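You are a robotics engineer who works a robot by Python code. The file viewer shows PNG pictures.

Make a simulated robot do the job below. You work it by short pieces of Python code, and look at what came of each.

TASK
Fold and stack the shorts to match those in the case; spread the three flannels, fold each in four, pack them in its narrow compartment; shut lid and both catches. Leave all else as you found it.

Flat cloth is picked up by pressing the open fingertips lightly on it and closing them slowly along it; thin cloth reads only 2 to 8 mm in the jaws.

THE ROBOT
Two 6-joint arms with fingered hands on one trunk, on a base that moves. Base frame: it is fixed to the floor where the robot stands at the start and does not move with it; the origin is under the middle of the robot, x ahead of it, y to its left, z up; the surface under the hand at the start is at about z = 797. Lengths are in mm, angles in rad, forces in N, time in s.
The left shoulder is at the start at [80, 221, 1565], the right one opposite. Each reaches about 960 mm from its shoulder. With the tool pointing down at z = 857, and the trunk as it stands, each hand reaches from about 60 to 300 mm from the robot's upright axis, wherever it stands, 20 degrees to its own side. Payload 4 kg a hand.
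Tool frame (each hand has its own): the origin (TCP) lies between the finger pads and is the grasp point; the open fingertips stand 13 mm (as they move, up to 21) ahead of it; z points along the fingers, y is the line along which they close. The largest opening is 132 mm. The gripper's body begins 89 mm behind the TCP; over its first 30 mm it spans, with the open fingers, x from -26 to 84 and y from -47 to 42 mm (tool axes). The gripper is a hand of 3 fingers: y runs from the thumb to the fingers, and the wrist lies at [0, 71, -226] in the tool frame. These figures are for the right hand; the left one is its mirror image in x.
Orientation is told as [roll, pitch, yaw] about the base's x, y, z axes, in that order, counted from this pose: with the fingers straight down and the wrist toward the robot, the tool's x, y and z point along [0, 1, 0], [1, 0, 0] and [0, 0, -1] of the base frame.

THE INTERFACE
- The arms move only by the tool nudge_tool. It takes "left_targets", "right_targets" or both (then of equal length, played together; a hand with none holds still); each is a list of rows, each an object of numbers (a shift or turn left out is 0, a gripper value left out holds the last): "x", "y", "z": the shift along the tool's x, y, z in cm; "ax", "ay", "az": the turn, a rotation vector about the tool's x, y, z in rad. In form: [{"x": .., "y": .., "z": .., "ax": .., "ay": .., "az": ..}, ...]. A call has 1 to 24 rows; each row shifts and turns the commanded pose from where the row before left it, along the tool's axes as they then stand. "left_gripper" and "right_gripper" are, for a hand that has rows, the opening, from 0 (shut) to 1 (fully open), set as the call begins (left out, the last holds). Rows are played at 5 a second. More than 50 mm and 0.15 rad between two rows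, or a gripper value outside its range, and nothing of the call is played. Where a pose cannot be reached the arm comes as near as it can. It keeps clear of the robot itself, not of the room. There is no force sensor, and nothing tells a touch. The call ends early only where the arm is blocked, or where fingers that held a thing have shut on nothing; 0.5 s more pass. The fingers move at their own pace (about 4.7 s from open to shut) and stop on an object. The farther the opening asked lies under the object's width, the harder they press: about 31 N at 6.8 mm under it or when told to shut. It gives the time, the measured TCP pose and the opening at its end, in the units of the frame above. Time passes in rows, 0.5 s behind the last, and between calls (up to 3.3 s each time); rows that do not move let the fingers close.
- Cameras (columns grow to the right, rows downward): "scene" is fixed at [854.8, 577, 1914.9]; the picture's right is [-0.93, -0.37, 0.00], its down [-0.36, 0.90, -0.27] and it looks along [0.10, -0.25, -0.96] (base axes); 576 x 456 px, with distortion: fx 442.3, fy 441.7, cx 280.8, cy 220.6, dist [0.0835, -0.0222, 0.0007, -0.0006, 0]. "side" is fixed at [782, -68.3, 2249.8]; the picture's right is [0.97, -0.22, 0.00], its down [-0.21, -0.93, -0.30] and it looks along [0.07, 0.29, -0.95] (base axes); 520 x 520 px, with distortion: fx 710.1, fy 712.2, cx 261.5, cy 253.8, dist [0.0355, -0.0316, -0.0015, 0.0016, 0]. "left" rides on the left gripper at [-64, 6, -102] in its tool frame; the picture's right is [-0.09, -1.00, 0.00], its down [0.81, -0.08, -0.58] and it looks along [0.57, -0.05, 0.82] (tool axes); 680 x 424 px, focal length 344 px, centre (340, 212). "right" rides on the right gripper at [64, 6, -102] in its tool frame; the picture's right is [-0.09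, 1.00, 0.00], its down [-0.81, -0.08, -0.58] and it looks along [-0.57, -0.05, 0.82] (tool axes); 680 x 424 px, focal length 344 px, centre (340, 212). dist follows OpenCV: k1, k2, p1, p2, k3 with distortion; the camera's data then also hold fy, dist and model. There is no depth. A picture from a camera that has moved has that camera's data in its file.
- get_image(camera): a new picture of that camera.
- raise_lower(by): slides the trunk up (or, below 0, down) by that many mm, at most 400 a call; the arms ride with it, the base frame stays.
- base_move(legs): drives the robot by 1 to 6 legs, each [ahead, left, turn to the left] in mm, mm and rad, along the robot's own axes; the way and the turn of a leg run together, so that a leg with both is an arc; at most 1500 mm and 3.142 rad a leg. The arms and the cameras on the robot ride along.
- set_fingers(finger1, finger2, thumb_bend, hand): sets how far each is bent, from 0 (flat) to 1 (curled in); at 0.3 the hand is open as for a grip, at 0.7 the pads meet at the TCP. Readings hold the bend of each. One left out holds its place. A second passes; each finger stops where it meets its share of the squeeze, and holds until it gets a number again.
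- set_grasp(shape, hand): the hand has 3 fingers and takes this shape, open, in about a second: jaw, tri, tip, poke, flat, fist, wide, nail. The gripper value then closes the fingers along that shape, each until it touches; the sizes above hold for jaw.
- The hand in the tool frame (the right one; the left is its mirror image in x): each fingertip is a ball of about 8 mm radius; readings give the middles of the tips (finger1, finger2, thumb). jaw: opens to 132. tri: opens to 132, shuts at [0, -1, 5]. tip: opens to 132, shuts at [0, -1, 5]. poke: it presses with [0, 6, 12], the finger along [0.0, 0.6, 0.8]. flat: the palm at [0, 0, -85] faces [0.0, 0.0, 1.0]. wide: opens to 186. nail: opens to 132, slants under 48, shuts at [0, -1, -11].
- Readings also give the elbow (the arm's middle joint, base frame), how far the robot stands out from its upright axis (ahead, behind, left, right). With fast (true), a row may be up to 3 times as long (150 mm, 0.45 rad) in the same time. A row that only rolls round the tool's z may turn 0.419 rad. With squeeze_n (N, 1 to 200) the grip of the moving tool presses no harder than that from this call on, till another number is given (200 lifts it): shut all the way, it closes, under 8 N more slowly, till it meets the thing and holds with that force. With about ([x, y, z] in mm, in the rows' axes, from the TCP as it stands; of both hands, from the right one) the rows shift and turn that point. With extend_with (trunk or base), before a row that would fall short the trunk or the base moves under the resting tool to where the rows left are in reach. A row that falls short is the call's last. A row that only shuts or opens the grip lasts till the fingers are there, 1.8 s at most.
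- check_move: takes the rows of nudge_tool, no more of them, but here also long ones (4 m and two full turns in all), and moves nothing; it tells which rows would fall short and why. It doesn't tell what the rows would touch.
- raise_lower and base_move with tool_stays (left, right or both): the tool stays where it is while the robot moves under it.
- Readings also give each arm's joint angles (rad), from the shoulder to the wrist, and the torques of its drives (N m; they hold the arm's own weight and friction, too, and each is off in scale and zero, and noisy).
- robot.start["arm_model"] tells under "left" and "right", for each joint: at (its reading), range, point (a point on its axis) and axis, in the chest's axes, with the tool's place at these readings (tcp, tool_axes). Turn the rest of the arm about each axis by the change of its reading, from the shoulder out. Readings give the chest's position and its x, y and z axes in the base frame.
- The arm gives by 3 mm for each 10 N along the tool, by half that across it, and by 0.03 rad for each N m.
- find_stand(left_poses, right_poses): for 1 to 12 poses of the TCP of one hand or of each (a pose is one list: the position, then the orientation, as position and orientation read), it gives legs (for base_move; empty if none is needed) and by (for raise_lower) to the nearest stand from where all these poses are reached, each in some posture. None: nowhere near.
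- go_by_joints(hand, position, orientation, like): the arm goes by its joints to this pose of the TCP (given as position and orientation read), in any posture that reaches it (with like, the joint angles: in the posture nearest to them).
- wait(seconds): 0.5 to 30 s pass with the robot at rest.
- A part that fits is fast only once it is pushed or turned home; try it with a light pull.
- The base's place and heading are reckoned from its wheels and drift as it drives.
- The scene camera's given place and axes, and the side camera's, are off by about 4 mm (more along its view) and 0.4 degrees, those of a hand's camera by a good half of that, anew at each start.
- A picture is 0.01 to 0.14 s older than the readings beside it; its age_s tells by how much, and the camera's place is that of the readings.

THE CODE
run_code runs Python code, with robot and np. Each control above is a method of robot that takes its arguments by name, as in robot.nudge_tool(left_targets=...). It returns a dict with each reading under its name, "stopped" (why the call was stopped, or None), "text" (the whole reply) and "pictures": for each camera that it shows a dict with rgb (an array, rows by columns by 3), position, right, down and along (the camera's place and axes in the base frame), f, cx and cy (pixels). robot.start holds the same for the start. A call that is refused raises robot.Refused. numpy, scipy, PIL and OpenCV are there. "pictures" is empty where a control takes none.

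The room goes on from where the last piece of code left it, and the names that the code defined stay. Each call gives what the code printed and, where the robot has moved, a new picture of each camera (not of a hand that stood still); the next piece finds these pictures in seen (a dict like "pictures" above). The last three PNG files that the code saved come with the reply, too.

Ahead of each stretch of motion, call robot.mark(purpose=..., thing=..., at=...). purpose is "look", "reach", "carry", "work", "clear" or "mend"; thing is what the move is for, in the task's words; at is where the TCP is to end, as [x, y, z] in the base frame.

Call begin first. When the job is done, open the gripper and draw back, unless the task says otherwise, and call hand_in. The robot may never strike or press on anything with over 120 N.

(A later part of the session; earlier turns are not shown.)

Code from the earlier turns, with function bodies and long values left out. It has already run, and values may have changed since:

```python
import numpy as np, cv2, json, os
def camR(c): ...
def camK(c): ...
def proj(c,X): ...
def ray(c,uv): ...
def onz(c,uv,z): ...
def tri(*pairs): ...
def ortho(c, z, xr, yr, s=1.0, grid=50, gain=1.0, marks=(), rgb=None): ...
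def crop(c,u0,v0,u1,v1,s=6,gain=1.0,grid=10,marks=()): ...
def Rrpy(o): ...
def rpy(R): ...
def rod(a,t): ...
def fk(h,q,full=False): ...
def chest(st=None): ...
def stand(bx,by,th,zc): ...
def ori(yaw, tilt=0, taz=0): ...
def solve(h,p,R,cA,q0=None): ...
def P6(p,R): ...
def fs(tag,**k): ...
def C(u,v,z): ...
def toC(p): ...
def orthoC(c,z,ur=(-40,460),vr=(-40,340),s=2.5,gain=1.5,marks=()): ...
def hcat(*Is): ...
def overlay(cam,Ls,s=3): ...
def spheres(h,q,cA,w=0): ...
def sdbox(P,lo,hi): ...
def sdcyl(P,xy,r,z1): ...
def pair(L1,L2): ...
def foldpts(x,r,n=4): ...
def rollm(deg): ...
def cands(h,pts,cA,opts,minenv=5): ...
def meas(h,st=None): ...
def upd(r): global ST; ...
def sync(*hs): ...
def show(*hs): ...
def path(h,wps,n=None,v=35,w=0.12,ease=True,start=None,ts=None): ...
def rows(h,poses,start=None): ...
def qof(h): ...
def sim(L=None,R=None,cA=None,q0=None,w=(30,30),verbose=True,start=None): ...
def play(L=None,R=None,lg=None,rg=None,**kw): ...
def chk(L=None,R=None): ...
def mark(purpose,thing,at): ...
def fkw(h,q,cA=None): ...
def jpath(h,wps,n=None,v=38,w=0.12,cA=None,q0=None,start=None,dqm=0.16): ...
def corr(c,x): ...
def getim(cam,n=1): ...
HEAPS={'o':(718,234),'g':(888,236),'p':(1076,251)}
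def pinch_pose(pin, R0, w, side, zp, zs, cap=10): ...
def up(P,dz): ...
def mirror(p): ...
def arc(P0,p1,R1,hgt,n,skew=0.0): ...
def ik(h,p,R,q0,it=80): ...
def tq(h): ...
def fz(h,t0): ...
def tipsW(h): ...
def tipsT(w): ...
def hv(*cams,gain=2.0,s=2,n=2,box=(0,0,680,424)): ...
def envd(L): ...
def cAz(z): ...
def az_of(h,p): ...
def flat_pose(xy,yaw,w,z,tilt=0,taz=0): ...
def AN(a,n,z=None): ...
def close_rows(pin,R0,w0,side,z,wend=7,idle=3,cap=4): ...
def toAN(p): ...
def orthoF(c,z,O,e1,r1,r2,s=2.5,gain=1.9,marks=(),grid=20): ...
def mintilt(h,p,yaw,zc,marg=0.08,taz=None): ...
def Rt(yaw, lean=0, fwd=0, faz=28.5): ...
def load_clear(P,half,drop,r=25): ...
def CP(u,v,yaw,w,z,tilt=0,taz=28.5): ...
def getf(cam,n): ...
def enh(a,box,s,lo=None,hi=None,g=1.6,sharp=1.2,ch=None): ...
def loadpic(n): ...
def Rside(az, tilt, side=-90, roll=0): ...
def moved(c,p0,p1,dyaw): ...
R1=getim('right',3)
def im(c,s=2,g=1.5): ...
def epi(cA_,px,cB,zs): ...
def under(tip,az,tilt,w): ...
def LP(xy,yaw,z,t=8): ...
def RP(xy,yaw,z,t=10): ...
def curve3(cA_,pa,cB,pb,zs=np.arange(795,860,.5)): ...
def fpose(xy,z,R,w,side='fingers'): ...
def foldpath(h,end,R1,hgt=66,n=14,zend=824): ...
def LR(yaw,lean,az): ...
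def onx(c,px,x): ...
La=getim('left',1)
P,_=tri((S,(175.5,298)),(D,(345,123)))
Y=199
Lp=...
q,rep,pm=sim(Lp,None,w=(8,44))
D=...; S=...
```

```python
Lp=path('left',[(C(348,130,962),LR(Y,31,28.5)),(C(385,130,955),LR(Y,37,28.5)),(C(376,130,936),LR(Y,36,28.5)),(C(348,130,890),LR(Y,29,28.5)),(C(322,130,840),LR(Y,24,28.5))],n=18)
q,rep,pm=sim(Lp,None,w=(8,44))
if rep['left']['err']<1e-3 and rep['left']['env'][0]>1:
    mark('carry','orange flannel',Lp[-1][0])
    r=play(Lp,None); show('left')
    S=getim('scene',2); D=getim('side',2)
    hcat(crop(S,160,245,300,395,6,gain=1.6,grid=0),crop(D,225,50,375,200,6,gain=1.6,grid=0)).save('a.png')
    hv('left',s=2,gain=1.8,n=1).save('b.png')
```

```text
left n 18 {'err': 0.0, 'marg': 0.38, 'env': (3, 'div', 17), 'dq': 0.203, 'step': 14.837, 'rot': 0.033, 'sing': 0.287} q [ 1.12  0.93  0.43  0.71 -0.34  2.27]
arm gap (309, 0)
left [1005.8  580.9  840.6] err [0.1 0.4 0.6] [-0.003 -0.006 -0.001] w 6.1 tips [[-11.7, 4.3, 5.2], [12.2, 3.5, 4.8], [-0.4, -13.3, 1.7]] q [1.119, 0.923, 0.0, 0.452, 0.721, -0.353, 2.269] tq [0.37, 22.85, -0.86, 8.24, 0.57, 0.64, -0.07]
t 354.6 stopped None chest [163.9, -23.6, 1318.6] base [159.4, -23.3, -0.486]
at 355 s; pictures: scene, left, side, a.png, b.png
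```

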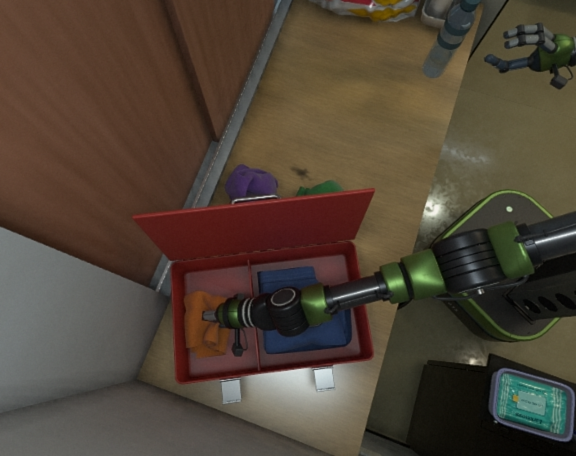

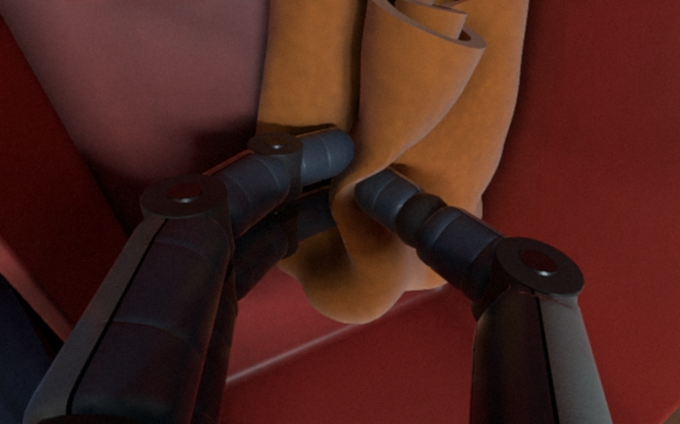

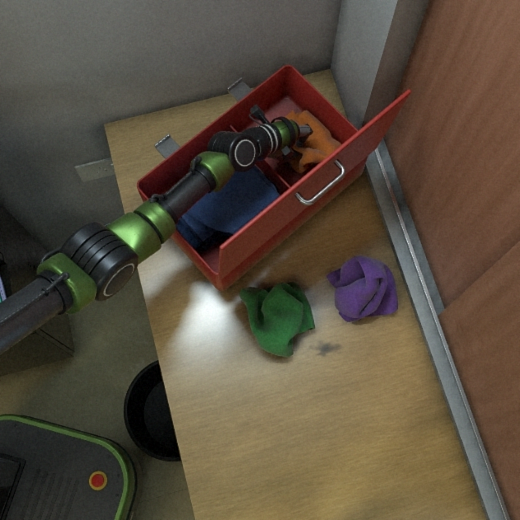

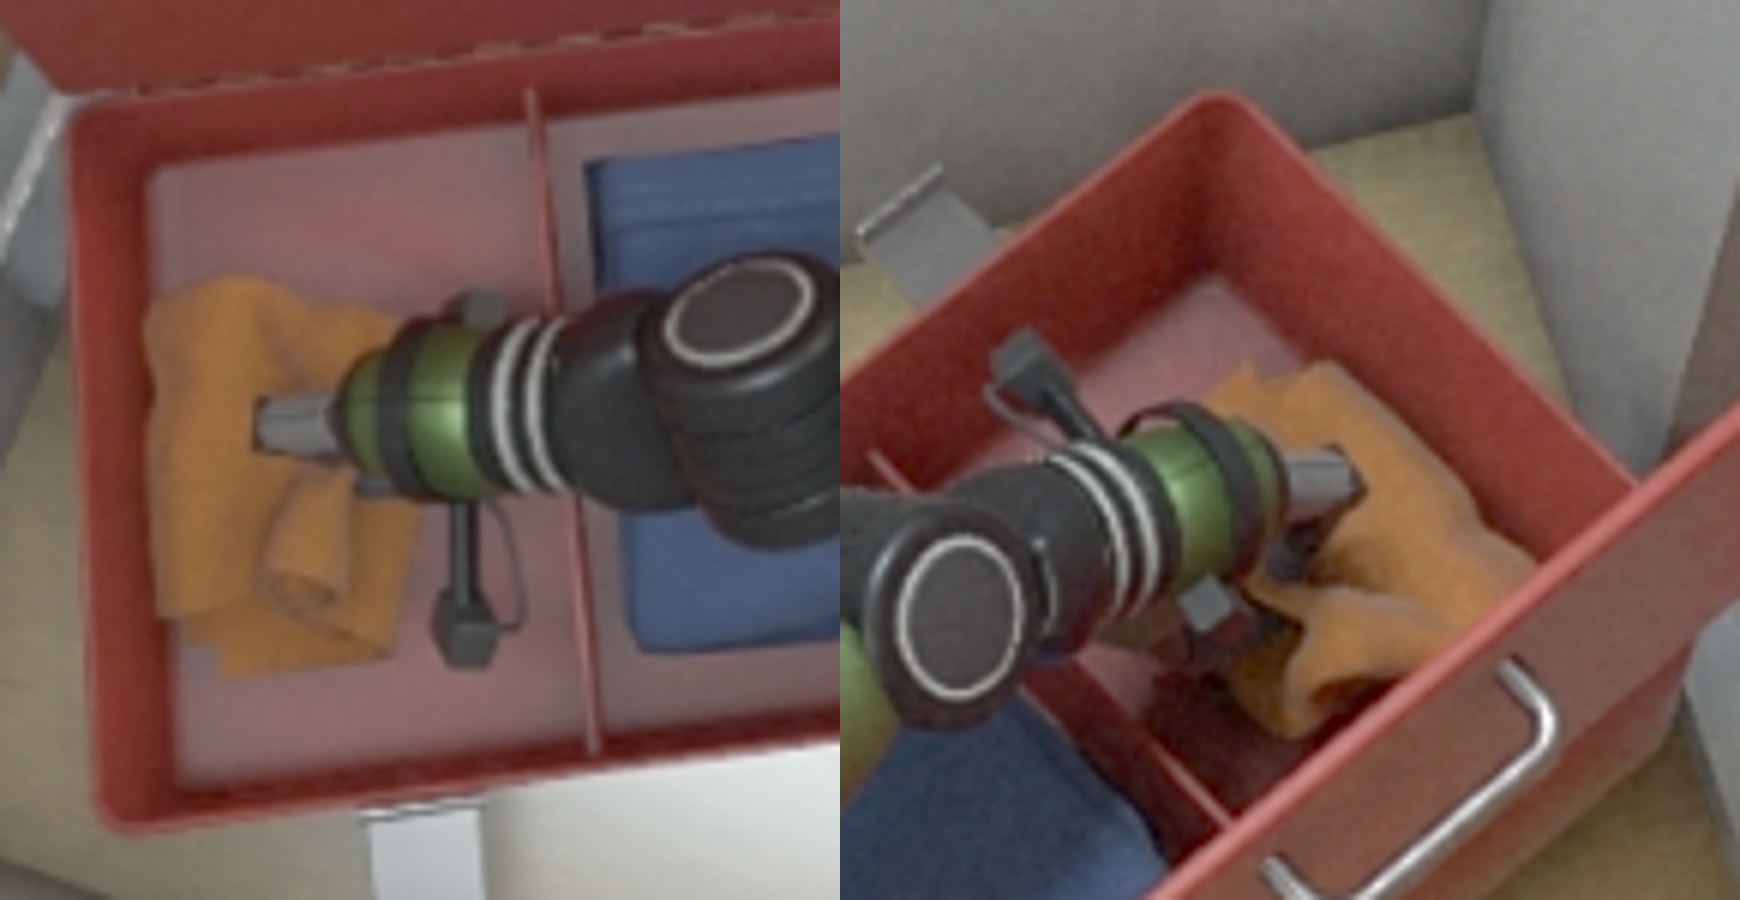

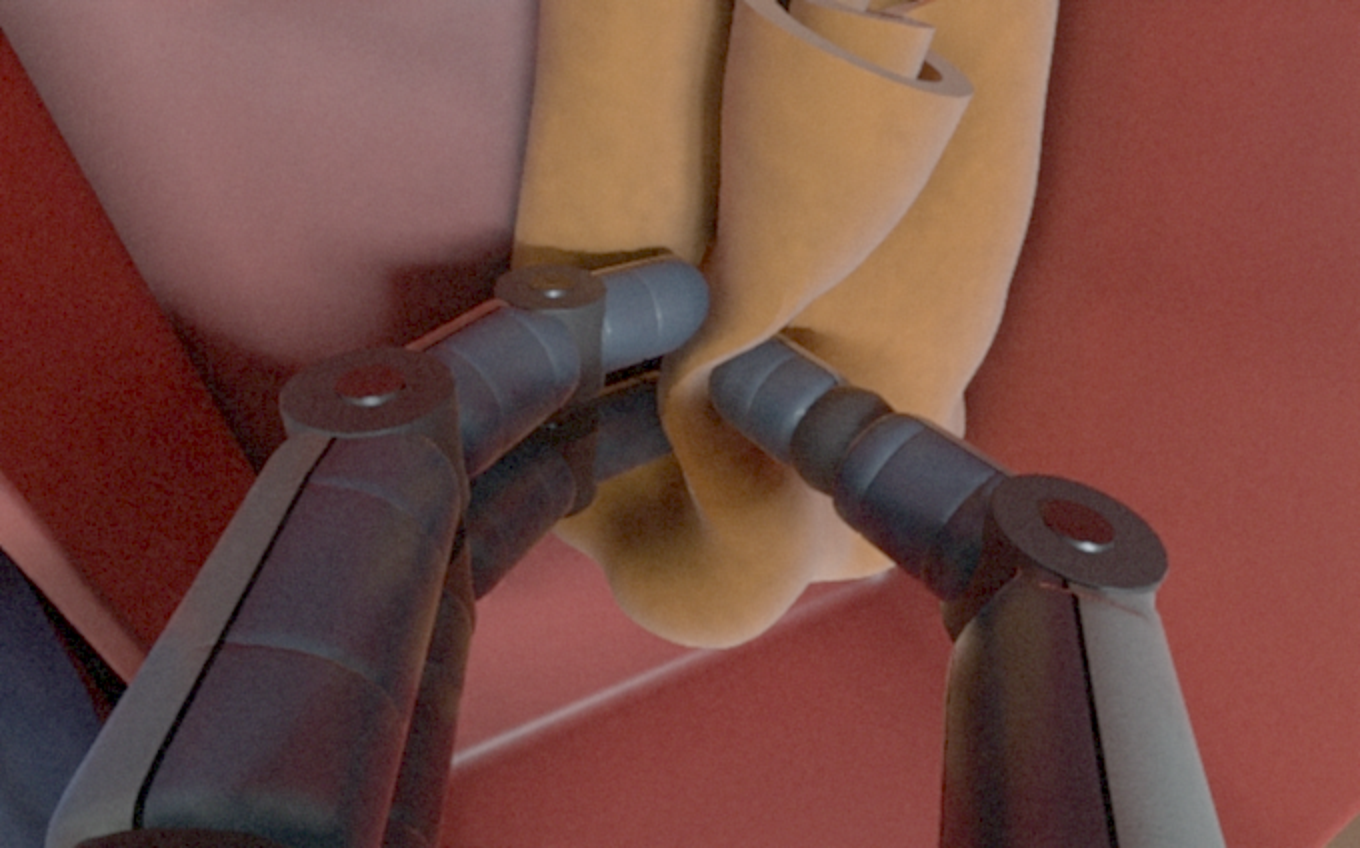

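```python
Lp=path('left',[(C(312,130,848),LR(Y,21,28.5)),(C(297,130,860),LR(Y,16,28.5))],n=5)
q,rep,pm=sim(Lp,None,w=(8,44))
Lo=path('left',[(C(305,130,863),LR(Y,16,28.5)),(C(311,130,870),LR(Y,17,28.5)),(C(305,130,930),LR(Y,17,28.5)),(C(250,130,990),LR(Y-2,15,28.5))],n=12,start=Lp[-1],ts=[2,4,8,12])
q2,rep2,pm=sim(Lo,None,q0=q,w=(24,44),start={'left':Lp[-1]})
if rep['left']['err']<1e-3 and rep['left']['env'][0]>0 and rep2['left']['err']<1e-3:
    r=play(Lp,None); show('left')
    mark('clear','orange flannel',Lo[-1][0])
    r=play(Lo,None,lg=32); show('left')
    S=getim('scene',2); D=getim('side',2)
    hcat(crop(S,160,245,300,395,6,gain=1.6,grid=0),crop(D,225,50,375,200,6,gain=1.6,grid=0)).save('a.png')
    hv('left',s=2,gain=1.8,n=1).save('b.png')
```

```text
left n 5 {'err': 0.0, 'marg': 0.373, 'env': (-2, 'div', 1), 'dq': 0.118, 'step': 9.77, 'rot': 0.043, 'sing': 0.383} q [ 1.11  0.88  0.67  0.37 -0.62  2.63]
arm gap (310, 3)
left n 12 {'err': 0.0, 'marg': 0.225, 'env': (2, 'div', 0), 'dq': 0.136, 'step': 25.369, 'rot': 0.014, 'sing': 0.564} q [ 1.13  0.77  1.26  0.27 -1.11  2.78]
arm gap (303, 11)
at 355 s; pictures: none, as the robot has not moved
```

```python
Lp=path('left',[(C(316,130,854),LR(Y,20,28.5)),(C(298,130,863),LR(Y,15,28.5))],n=5)
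q,rep,pm=sim(Lp,None,w=(8,44))
Lo=path('left',[(C(305,130,865),LR(Y,15,28.5)),(C(311,130,872),LR(Y,16,28.5)),(C(305,130,930),LR(Y,17,28.5)),(C(250,130,990),LR(Y-2,15,28.5))],n=12,start=Lp[-1],ts=[2,4,8,12])
q2,rep2,pm=sim(Lo,None,q0=q,w=(24,44),start={'left':Lp[-1]})
if rep['left']['err']<1e-3 and rep['left']['env'][0]>0 and rep2['left']['err']<1e-3:
    r=play(Lp,None); show('left')
    mark('clear','orange flannel',Lo[-1][0])
    r=play(Lo,None,lg=32); show('left')
    S=getim('scene',2); D=getim('side',2)
    hcat(crop(S,160,245,300,395,6,gain=1.6,grid=0),crop(D,225,50,375,200,6,gain=1.6,grid=0)).save('a.png')
    hv('left',s=2,gain=1.8,n=1).save('b.png')
```

```text
left n 5 {'err': 0.0, 'marg': 0.365, 'env': (3, 'div', 0), 'dq': 0.119, 'step': 9.708, 'rot': 0.048, 'sing': 0.373} q [ 1.11  0.9   0.64  0.36 -0.63  2.64]
arm gap (312, 4)
left n 12 {'err': 0.0, 'marg': 0.225, 'env': (4, 'div', 0), 'dq': 0.136, 'step': 25.389, 'rot': 0.014, 'sing': 0.573} q [ 1.13  0.77  1.26  0.27 -1.11  2.78]
arm gap (303, 11)
left [984.3 569.7 862.7] err [-0.3  0.7 -0.3] [ 0.004 -0.003  0.004] w 6.1 tips [[-11.9, 4.1, 6.4], [12.2, 3.5, 4.8], [0.4, -13.7, 0.5]] q [1.115, 0.883, 0.0, 0.665, 0.356, -0.632, 2.648] tq [-0.21, 23.37, -0.67, 9.5, 0.38, 0.83, 0.07]
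t 356.1 stopped None chest [164.3, -23.3, 1318.6] base [159.4, -23.3, -0.486]
left [941.1 546.5 989.9] err [-1.3  0.3 -0.1] [-0.001 -0.006  0.001] w 33.1 tips [[-11.9, 24.1, 4.9], [12.1, 24.0, 4.8], [-0.3, -24.6, 4.2]] q [1.131, 0.756, 0.0, 1.281, 0.279, -1.11, 2.777] tq [0.13, 22.5, -0.51, 8.65, 0.51, 0.85, -0.12]
t 359.0 stopped None chest [164.0, -23.4, 1318.6] base [159.4, -23.3, -0.486]
at 359 s; pictures: scene, left, side, a.png, b.png
```

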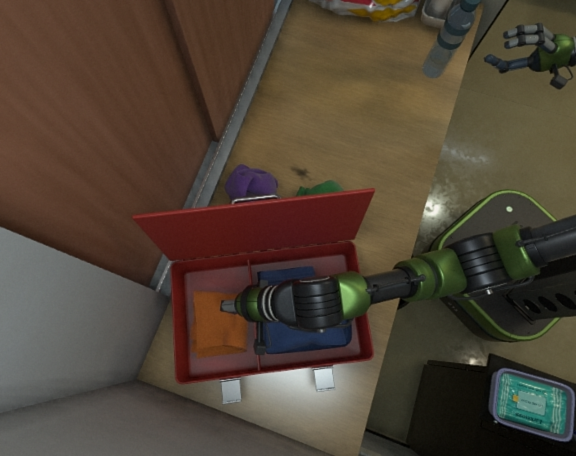

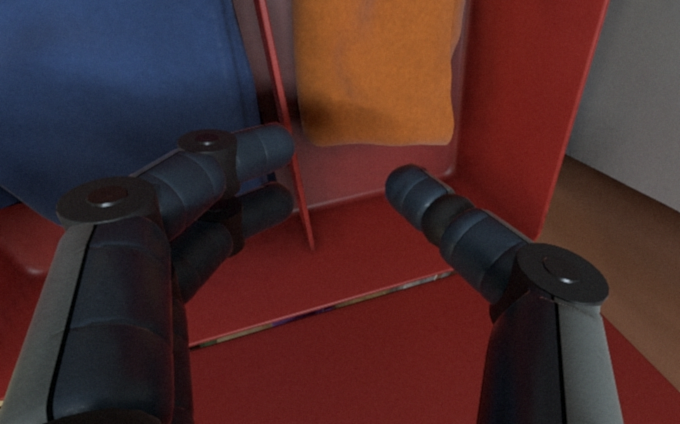

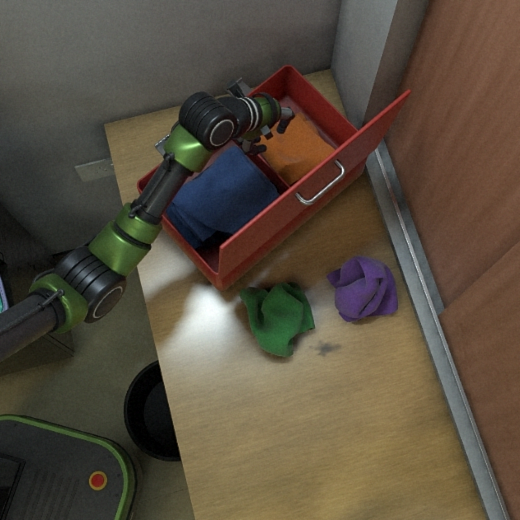

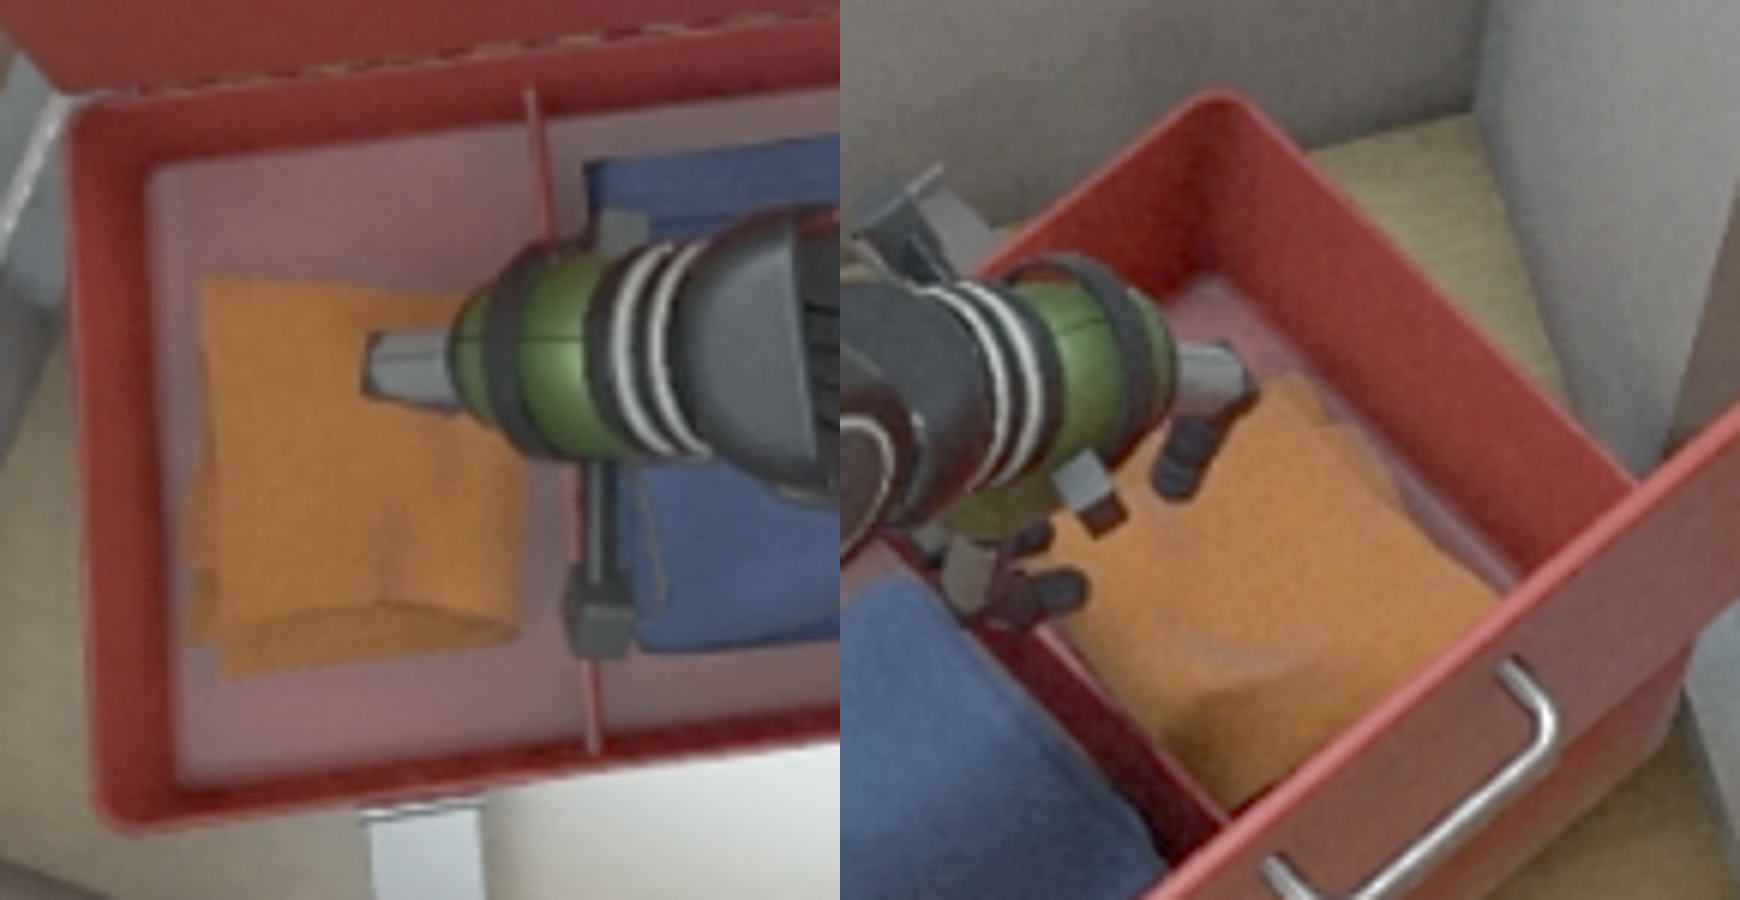

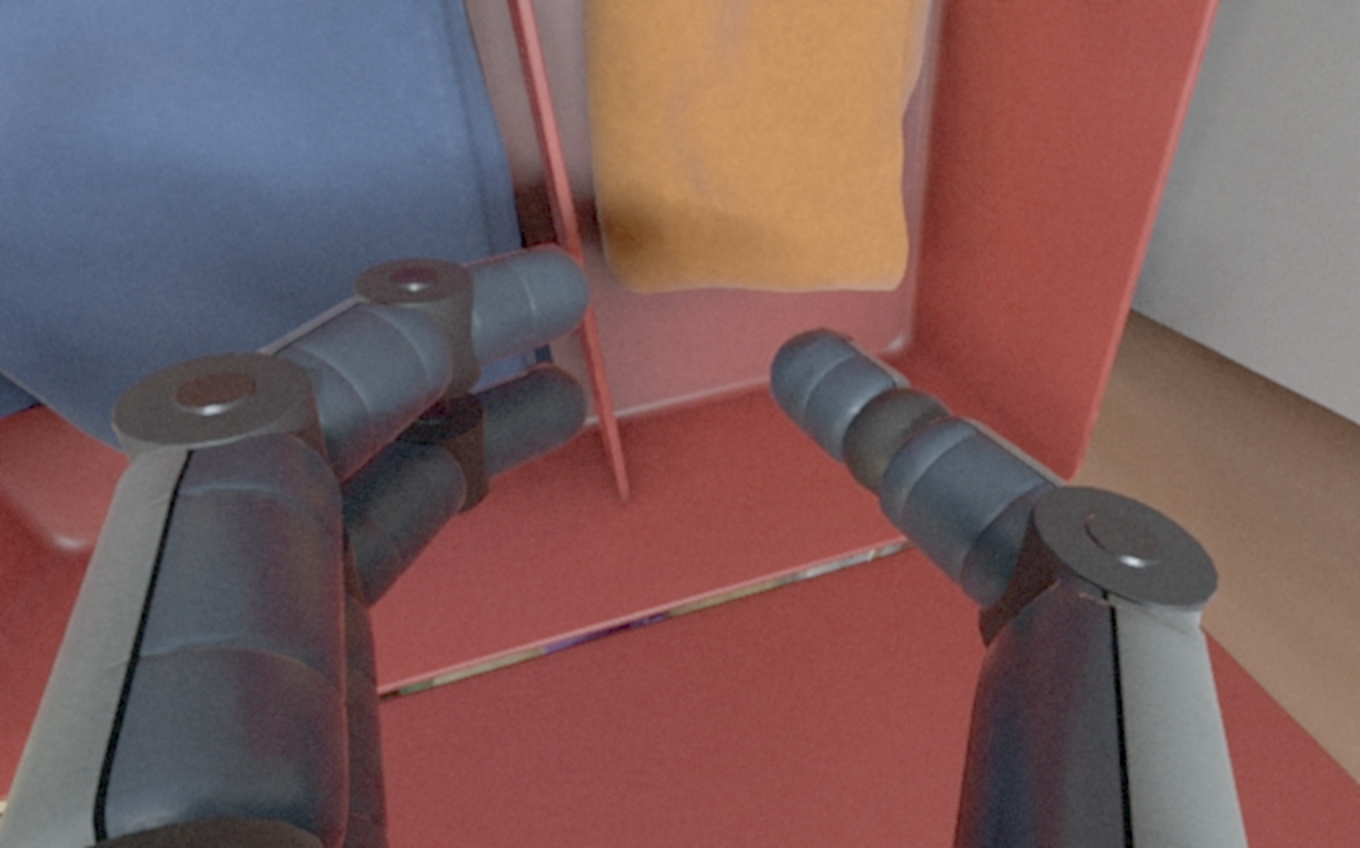

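```python
D=getim('side',5)
hcat(crop(D,230,270,330,370,8,gain=1.9,grid=10),crop(D,315,245,410,335,8,gain=2.2,grid=10)).save('a.png')
hcat(crop(R1,50,120,270,240,4,gain=2.4,grid=20),crop(R1,190,20,340,150,5,gain=2.4,grid=20)).save('b.png')
```

```text
at 359 s; pictures: a.png, b.png
```

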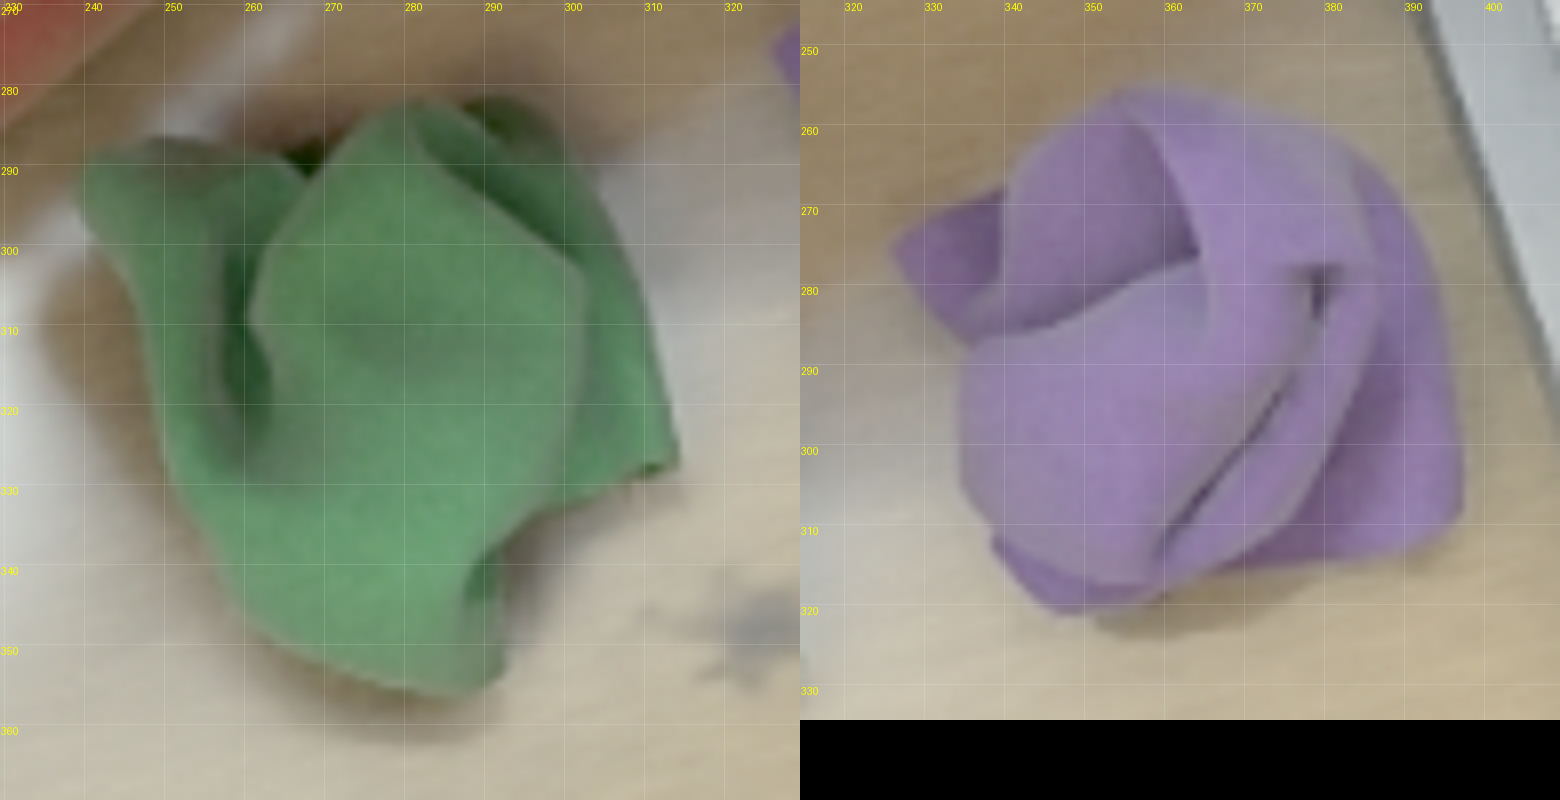

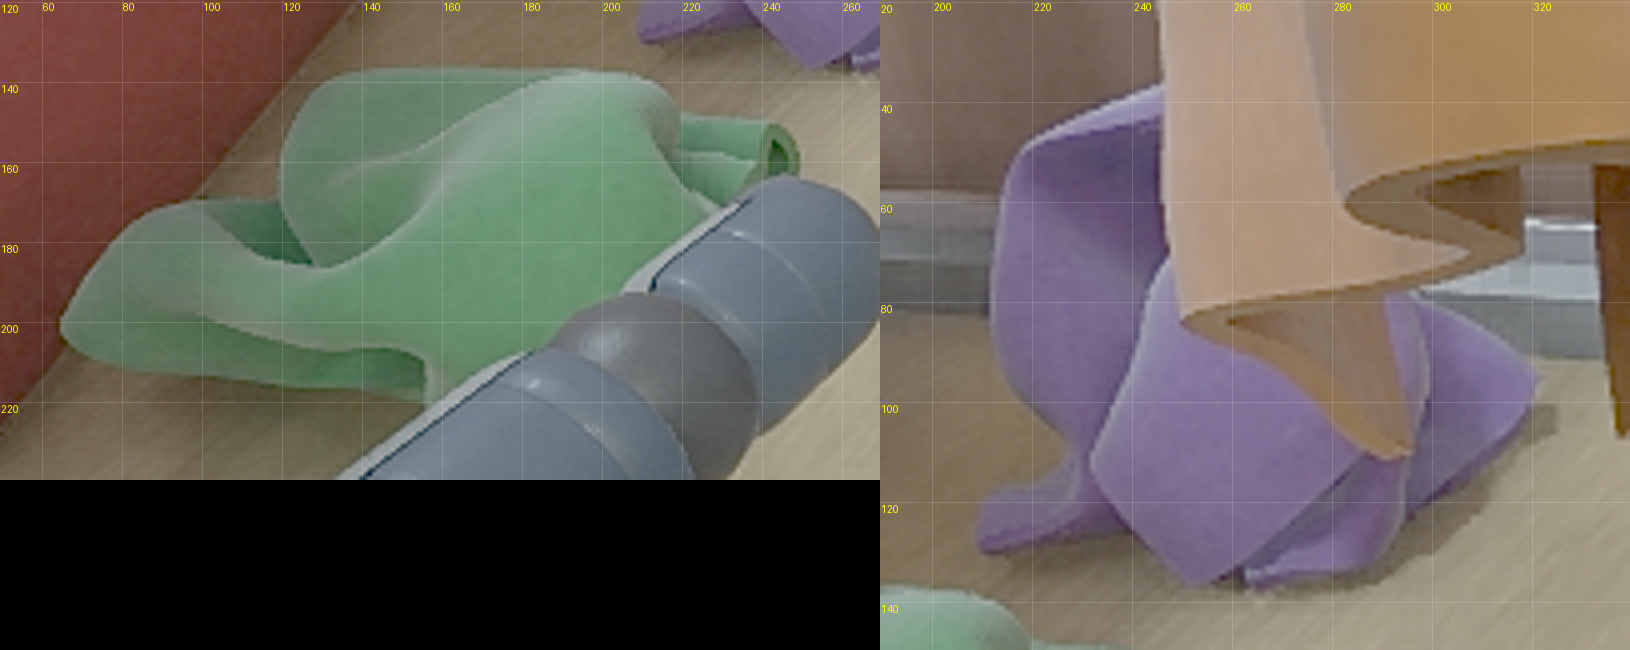

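```python
BACK=[(C(100,130,995),LR(196,10,30)),(C(-10,120,990),LR(193,8,32)),(C(-68,70,982),LR(187,10,28)),(C(-88,0,975),LR(178,12,20)),(C(-85,-75,965),LR(167,10,10))]
Lp=path('left',BACK+[((868,160,925),LR(162,3,0))],v=42,w=.11)
q,rep,pm=sim(Lp,None,w=(56,44))
if rep['left']['err']<1e-3 and rep['left']['env'][0]>20 and rep['left']['step']<49:
    mark('reach','green flannel',[885,170,845])
    r=play(Lp,None,lg=56); show('left')
    La=getim('left',2); D=getim('side',2); Ra=getim('right',2)
    crop(La,0,0,680,424,2,gain=2,grid=20).save('a.png')
```

```text
left n 17 {'err': 0.0, 'marg': 0.118, 'env': (30, 'lid', 13), 'dq': 0.158, 'step': 43.49, 'rot': 0.105, 'sing': 1.161} q [ 0.59  0.33  1.87  0.27 -1.5   2.8 ]
arm gap (213, 16)
left [868.3 159.  925.3] err [ 0.3 -1.   0.3] [0.002 0.    0.004] w 55.4 tips [[-12.0, 35.8, 5.1], [13.2, 35.9, 5.1], [-0.3, -36.7, 3.8]] q [0.592, 0.328, 0.0, 1.88, 0.265, -1.499, 2.8] tq [-0.2, 14.99, -0.86, 8.52, 0.43, 0.79, -0.07]
t 362.8 stopped None chest [163.9, -24.7, 1318.6] base [159.3, -23.3, -0.486]
at 363 s; pictures: scene, left, side, a.png
```

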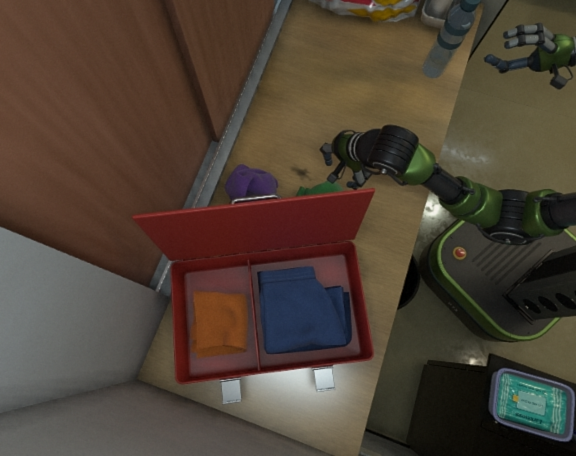

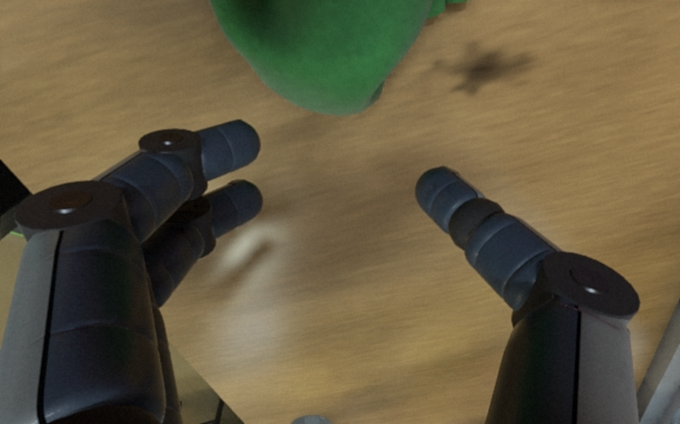

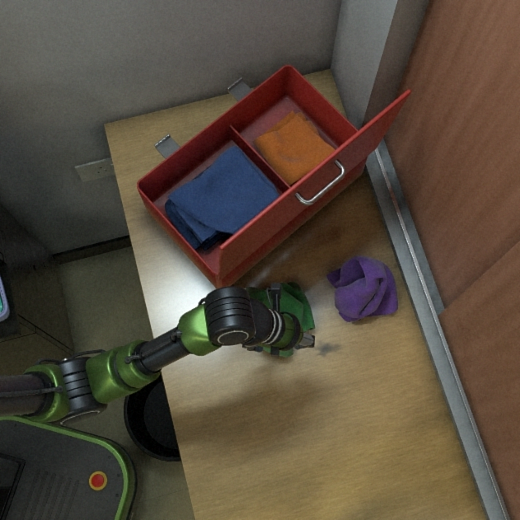

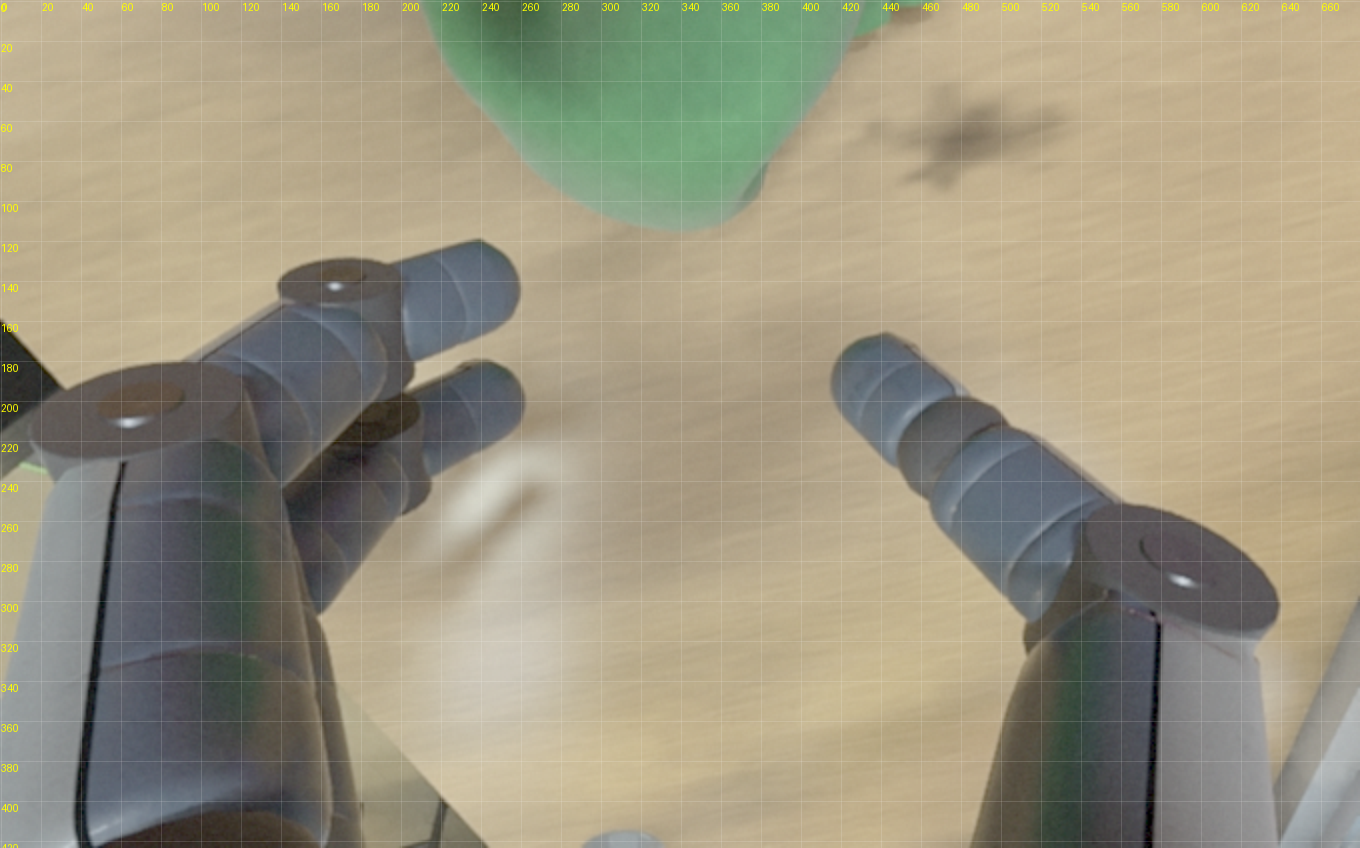

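```python
side_out=[(246,305),(249,325),(253,335),(260,346),(272,352),(286,356.5),(292.5,353),(292,343),(295,334),(301,320),(303,303)]
print(curve3(La,[(215,15),(245,60),(280,95),(320,113),(350,115),(372,103),(395,62),(420,25)],D,side_out,np.arange(800,890,1.)).round(0))
```

```text
[[  0. 827. 218. 845.]
 [  0. 832. 196. 839.]
 [  0. 842. 175. 834.]
 [  0. 861. 160. 833.]
 [  0. 878. 152. 824.]
 [  0. 893. 151. 810.]
 [  0. 907. 176. 830.]
 [  0. 919. 193. 843.]]
at 363 s; pictures: none, as the robot has not moved
```

```python
Rg=LR(160,2,0)
Lp=path('left',[((872,174,824),Rg)],n=7)
q,rep,pm=sim(Lp,None,w=(66,44))
r=play(Lp,None,lg=66)
r=play([Lp[-1]]*3+[up(Lp[-1],1)]*9,None,lg=0); show('left')
hv('left',s=2,gain=1.8,n=1).save('a.png')
```

```text
left n 7 {'err': 0.0, 'marg': 0.217, 'env': (-12, 'heapg', 6), 'dq': 0.045, 'step': 19.437, 'rot': 0.007, 'sing': 1.268} q [ 0.63  0.26  1.67  0.33 -1.27  2.66]
arm gap (213, 0)
left [872.1 173.3 825.2] err [ 0.1 -0.7  0.2] [-0.004 -0.001  0.006] w 1.1 tips [[-12.6, 10.0, 5.2], [12.4, 9.1, 5.9], [0.0, -11.5, 5.4]] q [0.627, 0.255, 0.0, 1.674, 0.326, -1.267, 2.663] tq [-0.26, 14.55, -0.85, 8.66, 0.56, 0.74, -0.02]
t 370.2 stopped None chest [163.6, -24.7, 1318.6] base [159.4, -23.3, -0.486]
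at 370 s; pictures: scene, left, side, a.png
```

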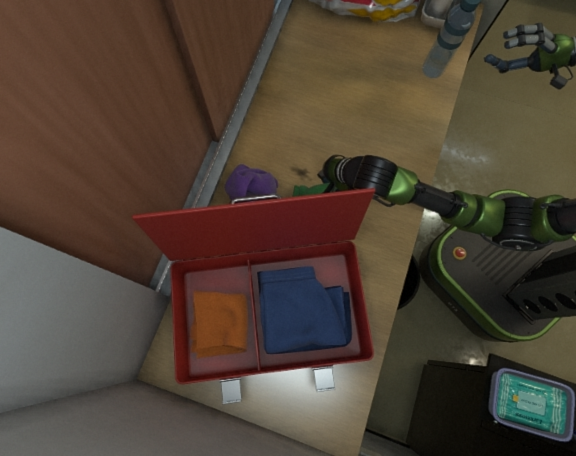

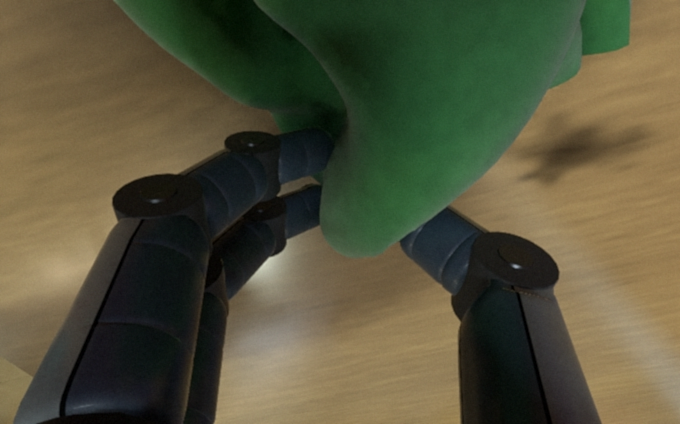

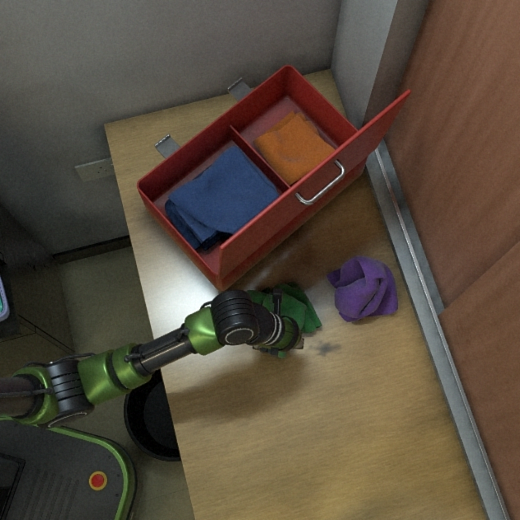

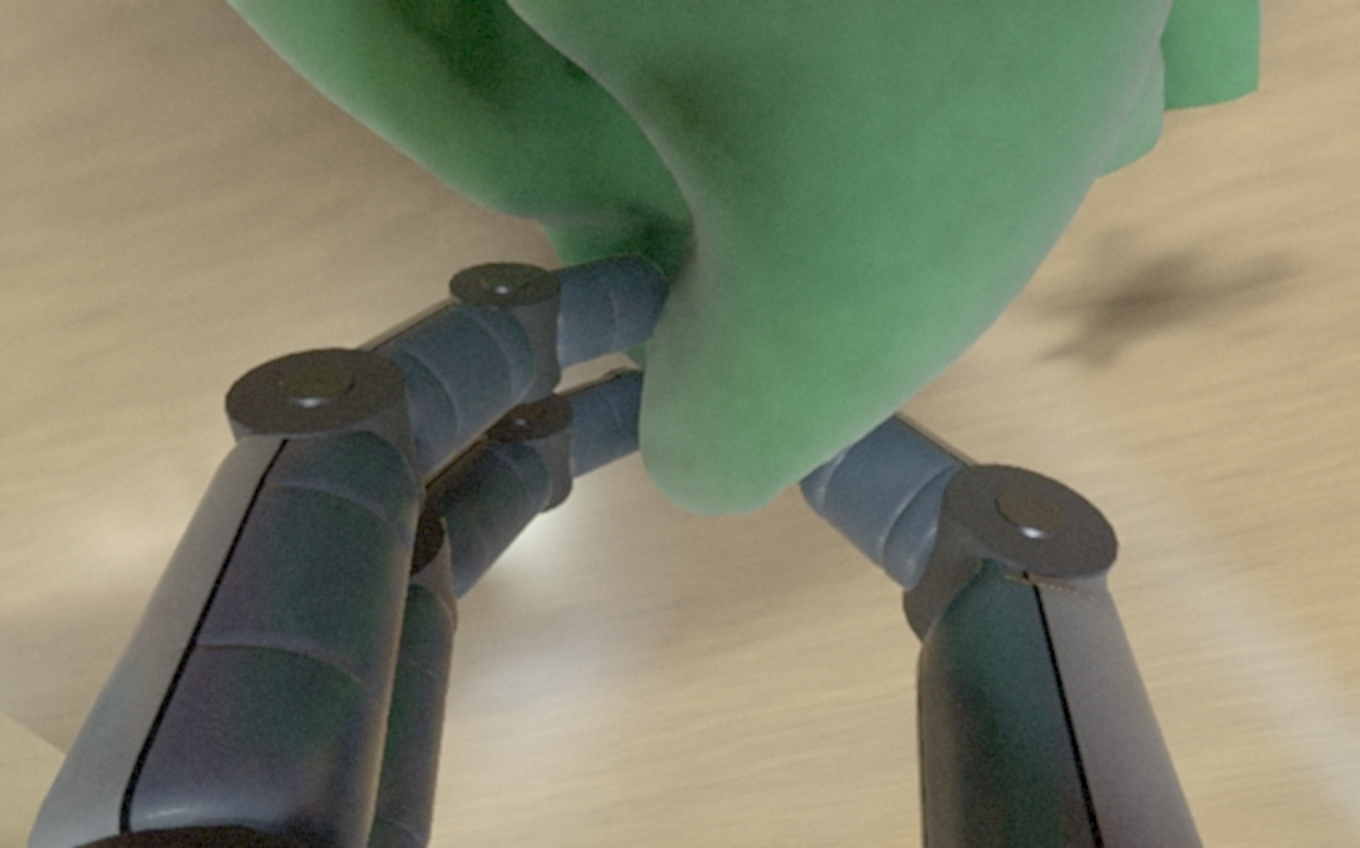

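```python
import inspect
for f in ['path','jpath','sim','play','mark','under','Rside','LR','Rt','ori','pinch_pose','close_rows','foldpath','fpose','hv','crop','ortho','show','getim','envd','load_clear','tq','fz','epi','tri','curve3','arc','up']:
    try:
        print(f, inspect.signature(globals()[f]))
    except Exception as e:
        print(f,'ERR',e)
print(HEAPS)
show()
```

```text
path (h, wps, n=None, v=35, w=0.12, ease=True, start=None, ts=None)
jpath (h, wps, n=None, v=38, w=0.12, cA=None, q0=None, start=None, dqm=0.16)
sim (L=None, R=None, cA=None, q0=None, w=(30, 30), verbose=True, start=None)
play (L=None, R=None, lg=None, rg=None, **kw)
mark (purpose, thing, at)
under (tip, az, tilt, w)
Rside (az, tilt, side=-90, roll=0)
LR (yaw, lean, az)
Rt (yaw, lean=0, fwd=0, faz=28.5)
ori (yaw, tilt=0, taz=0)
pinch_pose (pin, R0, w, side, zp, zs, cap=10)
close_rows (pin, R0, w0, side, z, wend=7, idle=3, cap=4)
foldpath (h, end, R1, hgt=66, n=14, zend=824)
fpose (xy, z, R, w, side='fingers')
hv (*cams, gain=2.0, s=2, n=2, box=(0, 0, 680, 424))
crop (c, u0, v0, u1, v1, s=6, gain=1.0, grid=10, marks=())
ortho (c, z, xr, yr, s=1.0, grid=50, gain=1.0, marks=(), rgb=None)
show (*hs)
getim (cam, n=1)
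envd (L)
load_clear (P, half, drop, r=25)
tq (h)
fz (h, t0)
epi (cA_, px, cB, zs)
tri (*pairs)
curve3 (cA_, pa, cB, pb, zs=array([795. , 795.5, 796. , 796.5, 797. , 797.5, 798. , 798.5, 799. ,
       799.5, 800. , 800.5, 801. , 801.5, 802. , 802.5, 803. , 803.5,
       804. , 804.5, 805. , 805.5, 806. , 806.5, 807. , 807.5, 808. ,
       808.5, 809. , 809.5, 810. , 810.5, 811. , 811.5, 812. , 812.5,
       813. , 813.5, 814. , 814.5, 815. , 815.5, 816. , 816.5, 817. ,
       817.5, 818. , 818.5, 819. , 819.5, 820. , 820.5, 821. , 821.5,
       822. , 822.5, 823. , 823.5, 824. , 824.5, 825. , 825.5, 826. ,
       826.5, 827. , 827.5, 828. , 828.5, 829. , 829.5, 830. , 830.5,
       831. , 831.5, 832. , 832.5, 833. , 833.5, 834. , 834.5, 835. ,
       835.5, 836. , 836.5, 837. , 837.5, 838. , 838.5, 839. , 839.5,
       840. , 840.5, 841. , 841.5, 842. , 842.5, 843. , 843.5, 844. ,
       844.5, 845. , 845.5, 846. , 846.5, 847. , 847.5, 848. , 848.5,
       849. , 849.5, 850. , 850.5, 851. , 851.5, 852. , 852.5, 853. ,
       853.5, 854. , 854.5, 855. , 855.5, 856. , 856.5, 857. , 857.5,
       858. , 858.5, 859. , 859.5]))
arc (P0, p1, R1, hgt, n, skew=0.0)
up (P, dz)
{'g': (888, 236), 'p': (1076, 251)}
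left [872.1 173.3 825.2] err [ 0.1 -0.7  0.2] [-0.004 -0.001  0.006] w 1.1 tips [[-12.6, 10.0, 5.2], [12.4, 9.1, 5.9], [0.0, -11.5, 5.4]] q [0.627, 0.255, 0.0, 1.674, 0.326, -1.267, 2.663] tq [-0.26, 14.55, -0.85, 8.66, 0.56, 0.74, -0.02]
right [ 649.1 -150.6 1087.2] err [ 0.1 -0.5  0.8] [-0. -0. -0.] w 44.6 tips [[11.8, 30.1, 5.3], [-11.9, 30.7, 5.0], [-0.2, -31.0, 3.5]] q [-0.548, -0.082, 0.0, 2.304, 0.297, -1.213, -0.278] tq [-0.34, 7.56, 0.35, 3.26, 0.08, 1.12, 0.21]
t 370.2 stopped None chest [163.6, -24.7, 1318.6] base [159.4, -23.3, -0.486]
at 370 s; pictures: none, as the robot has not moved
```

```python
from PIL import Image
sc=getim('scene',2); sd=getim('side',2)
print(sc.keys())
```

```text
dict_keys(['position', 'right', 'down', 'along', 'f', 'cx', 'cy', 'fy', 'dist', 'model', 'age_s', 'rgb'])
at 370 s; pictures: none, as the robot has not moved
```

```python
a=hcat(crop(sc,0,0,576,456,2,gain=1.0,grid=0),crop(sd,0,0,520,520,2,gain=1.0,grid=0))
print(type(a))
a.save('a.png') if hasattr(a,'save') else Image.fromarray(a).save('a.png')
b=hv('left','right',s=1,gain=1.5)
b.save('b.png')
```

```text
<class 'PIL.Image.Image'>
at 370 s; pictures: b.png
```

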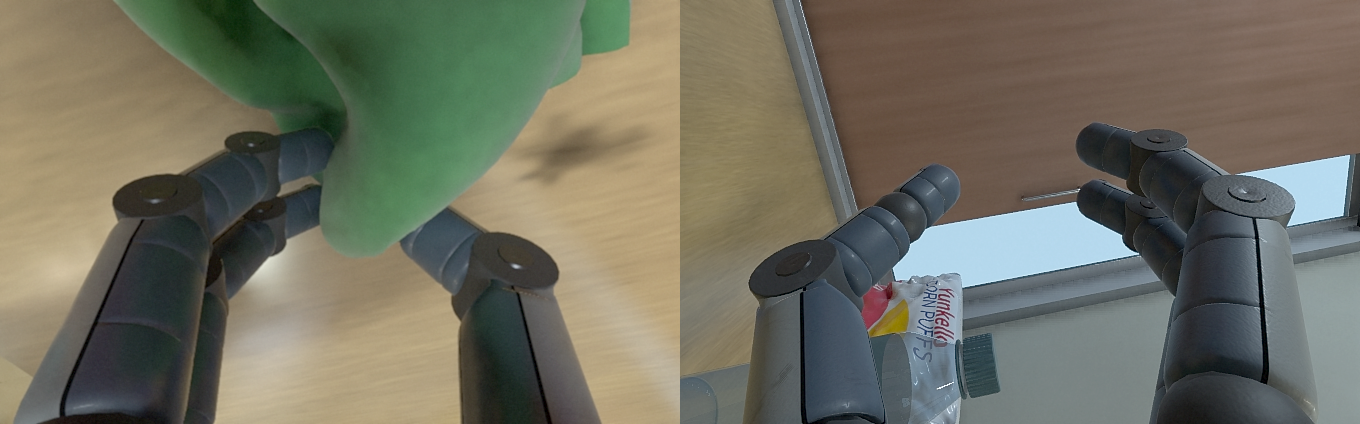

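```python
a=hcat(crop(sc,0,0,576,456,2,gain=1.0,grid=0),crop(sd,0,0,520,520,2,gain=1.0,grid=0))
print(a.size)
a=a.resize((a.size[0]*3//4,a.size[1]*3//4))
a.save('a.png')
```

```text
(2192, 1040)
at 370 s; pictures: a.png
```

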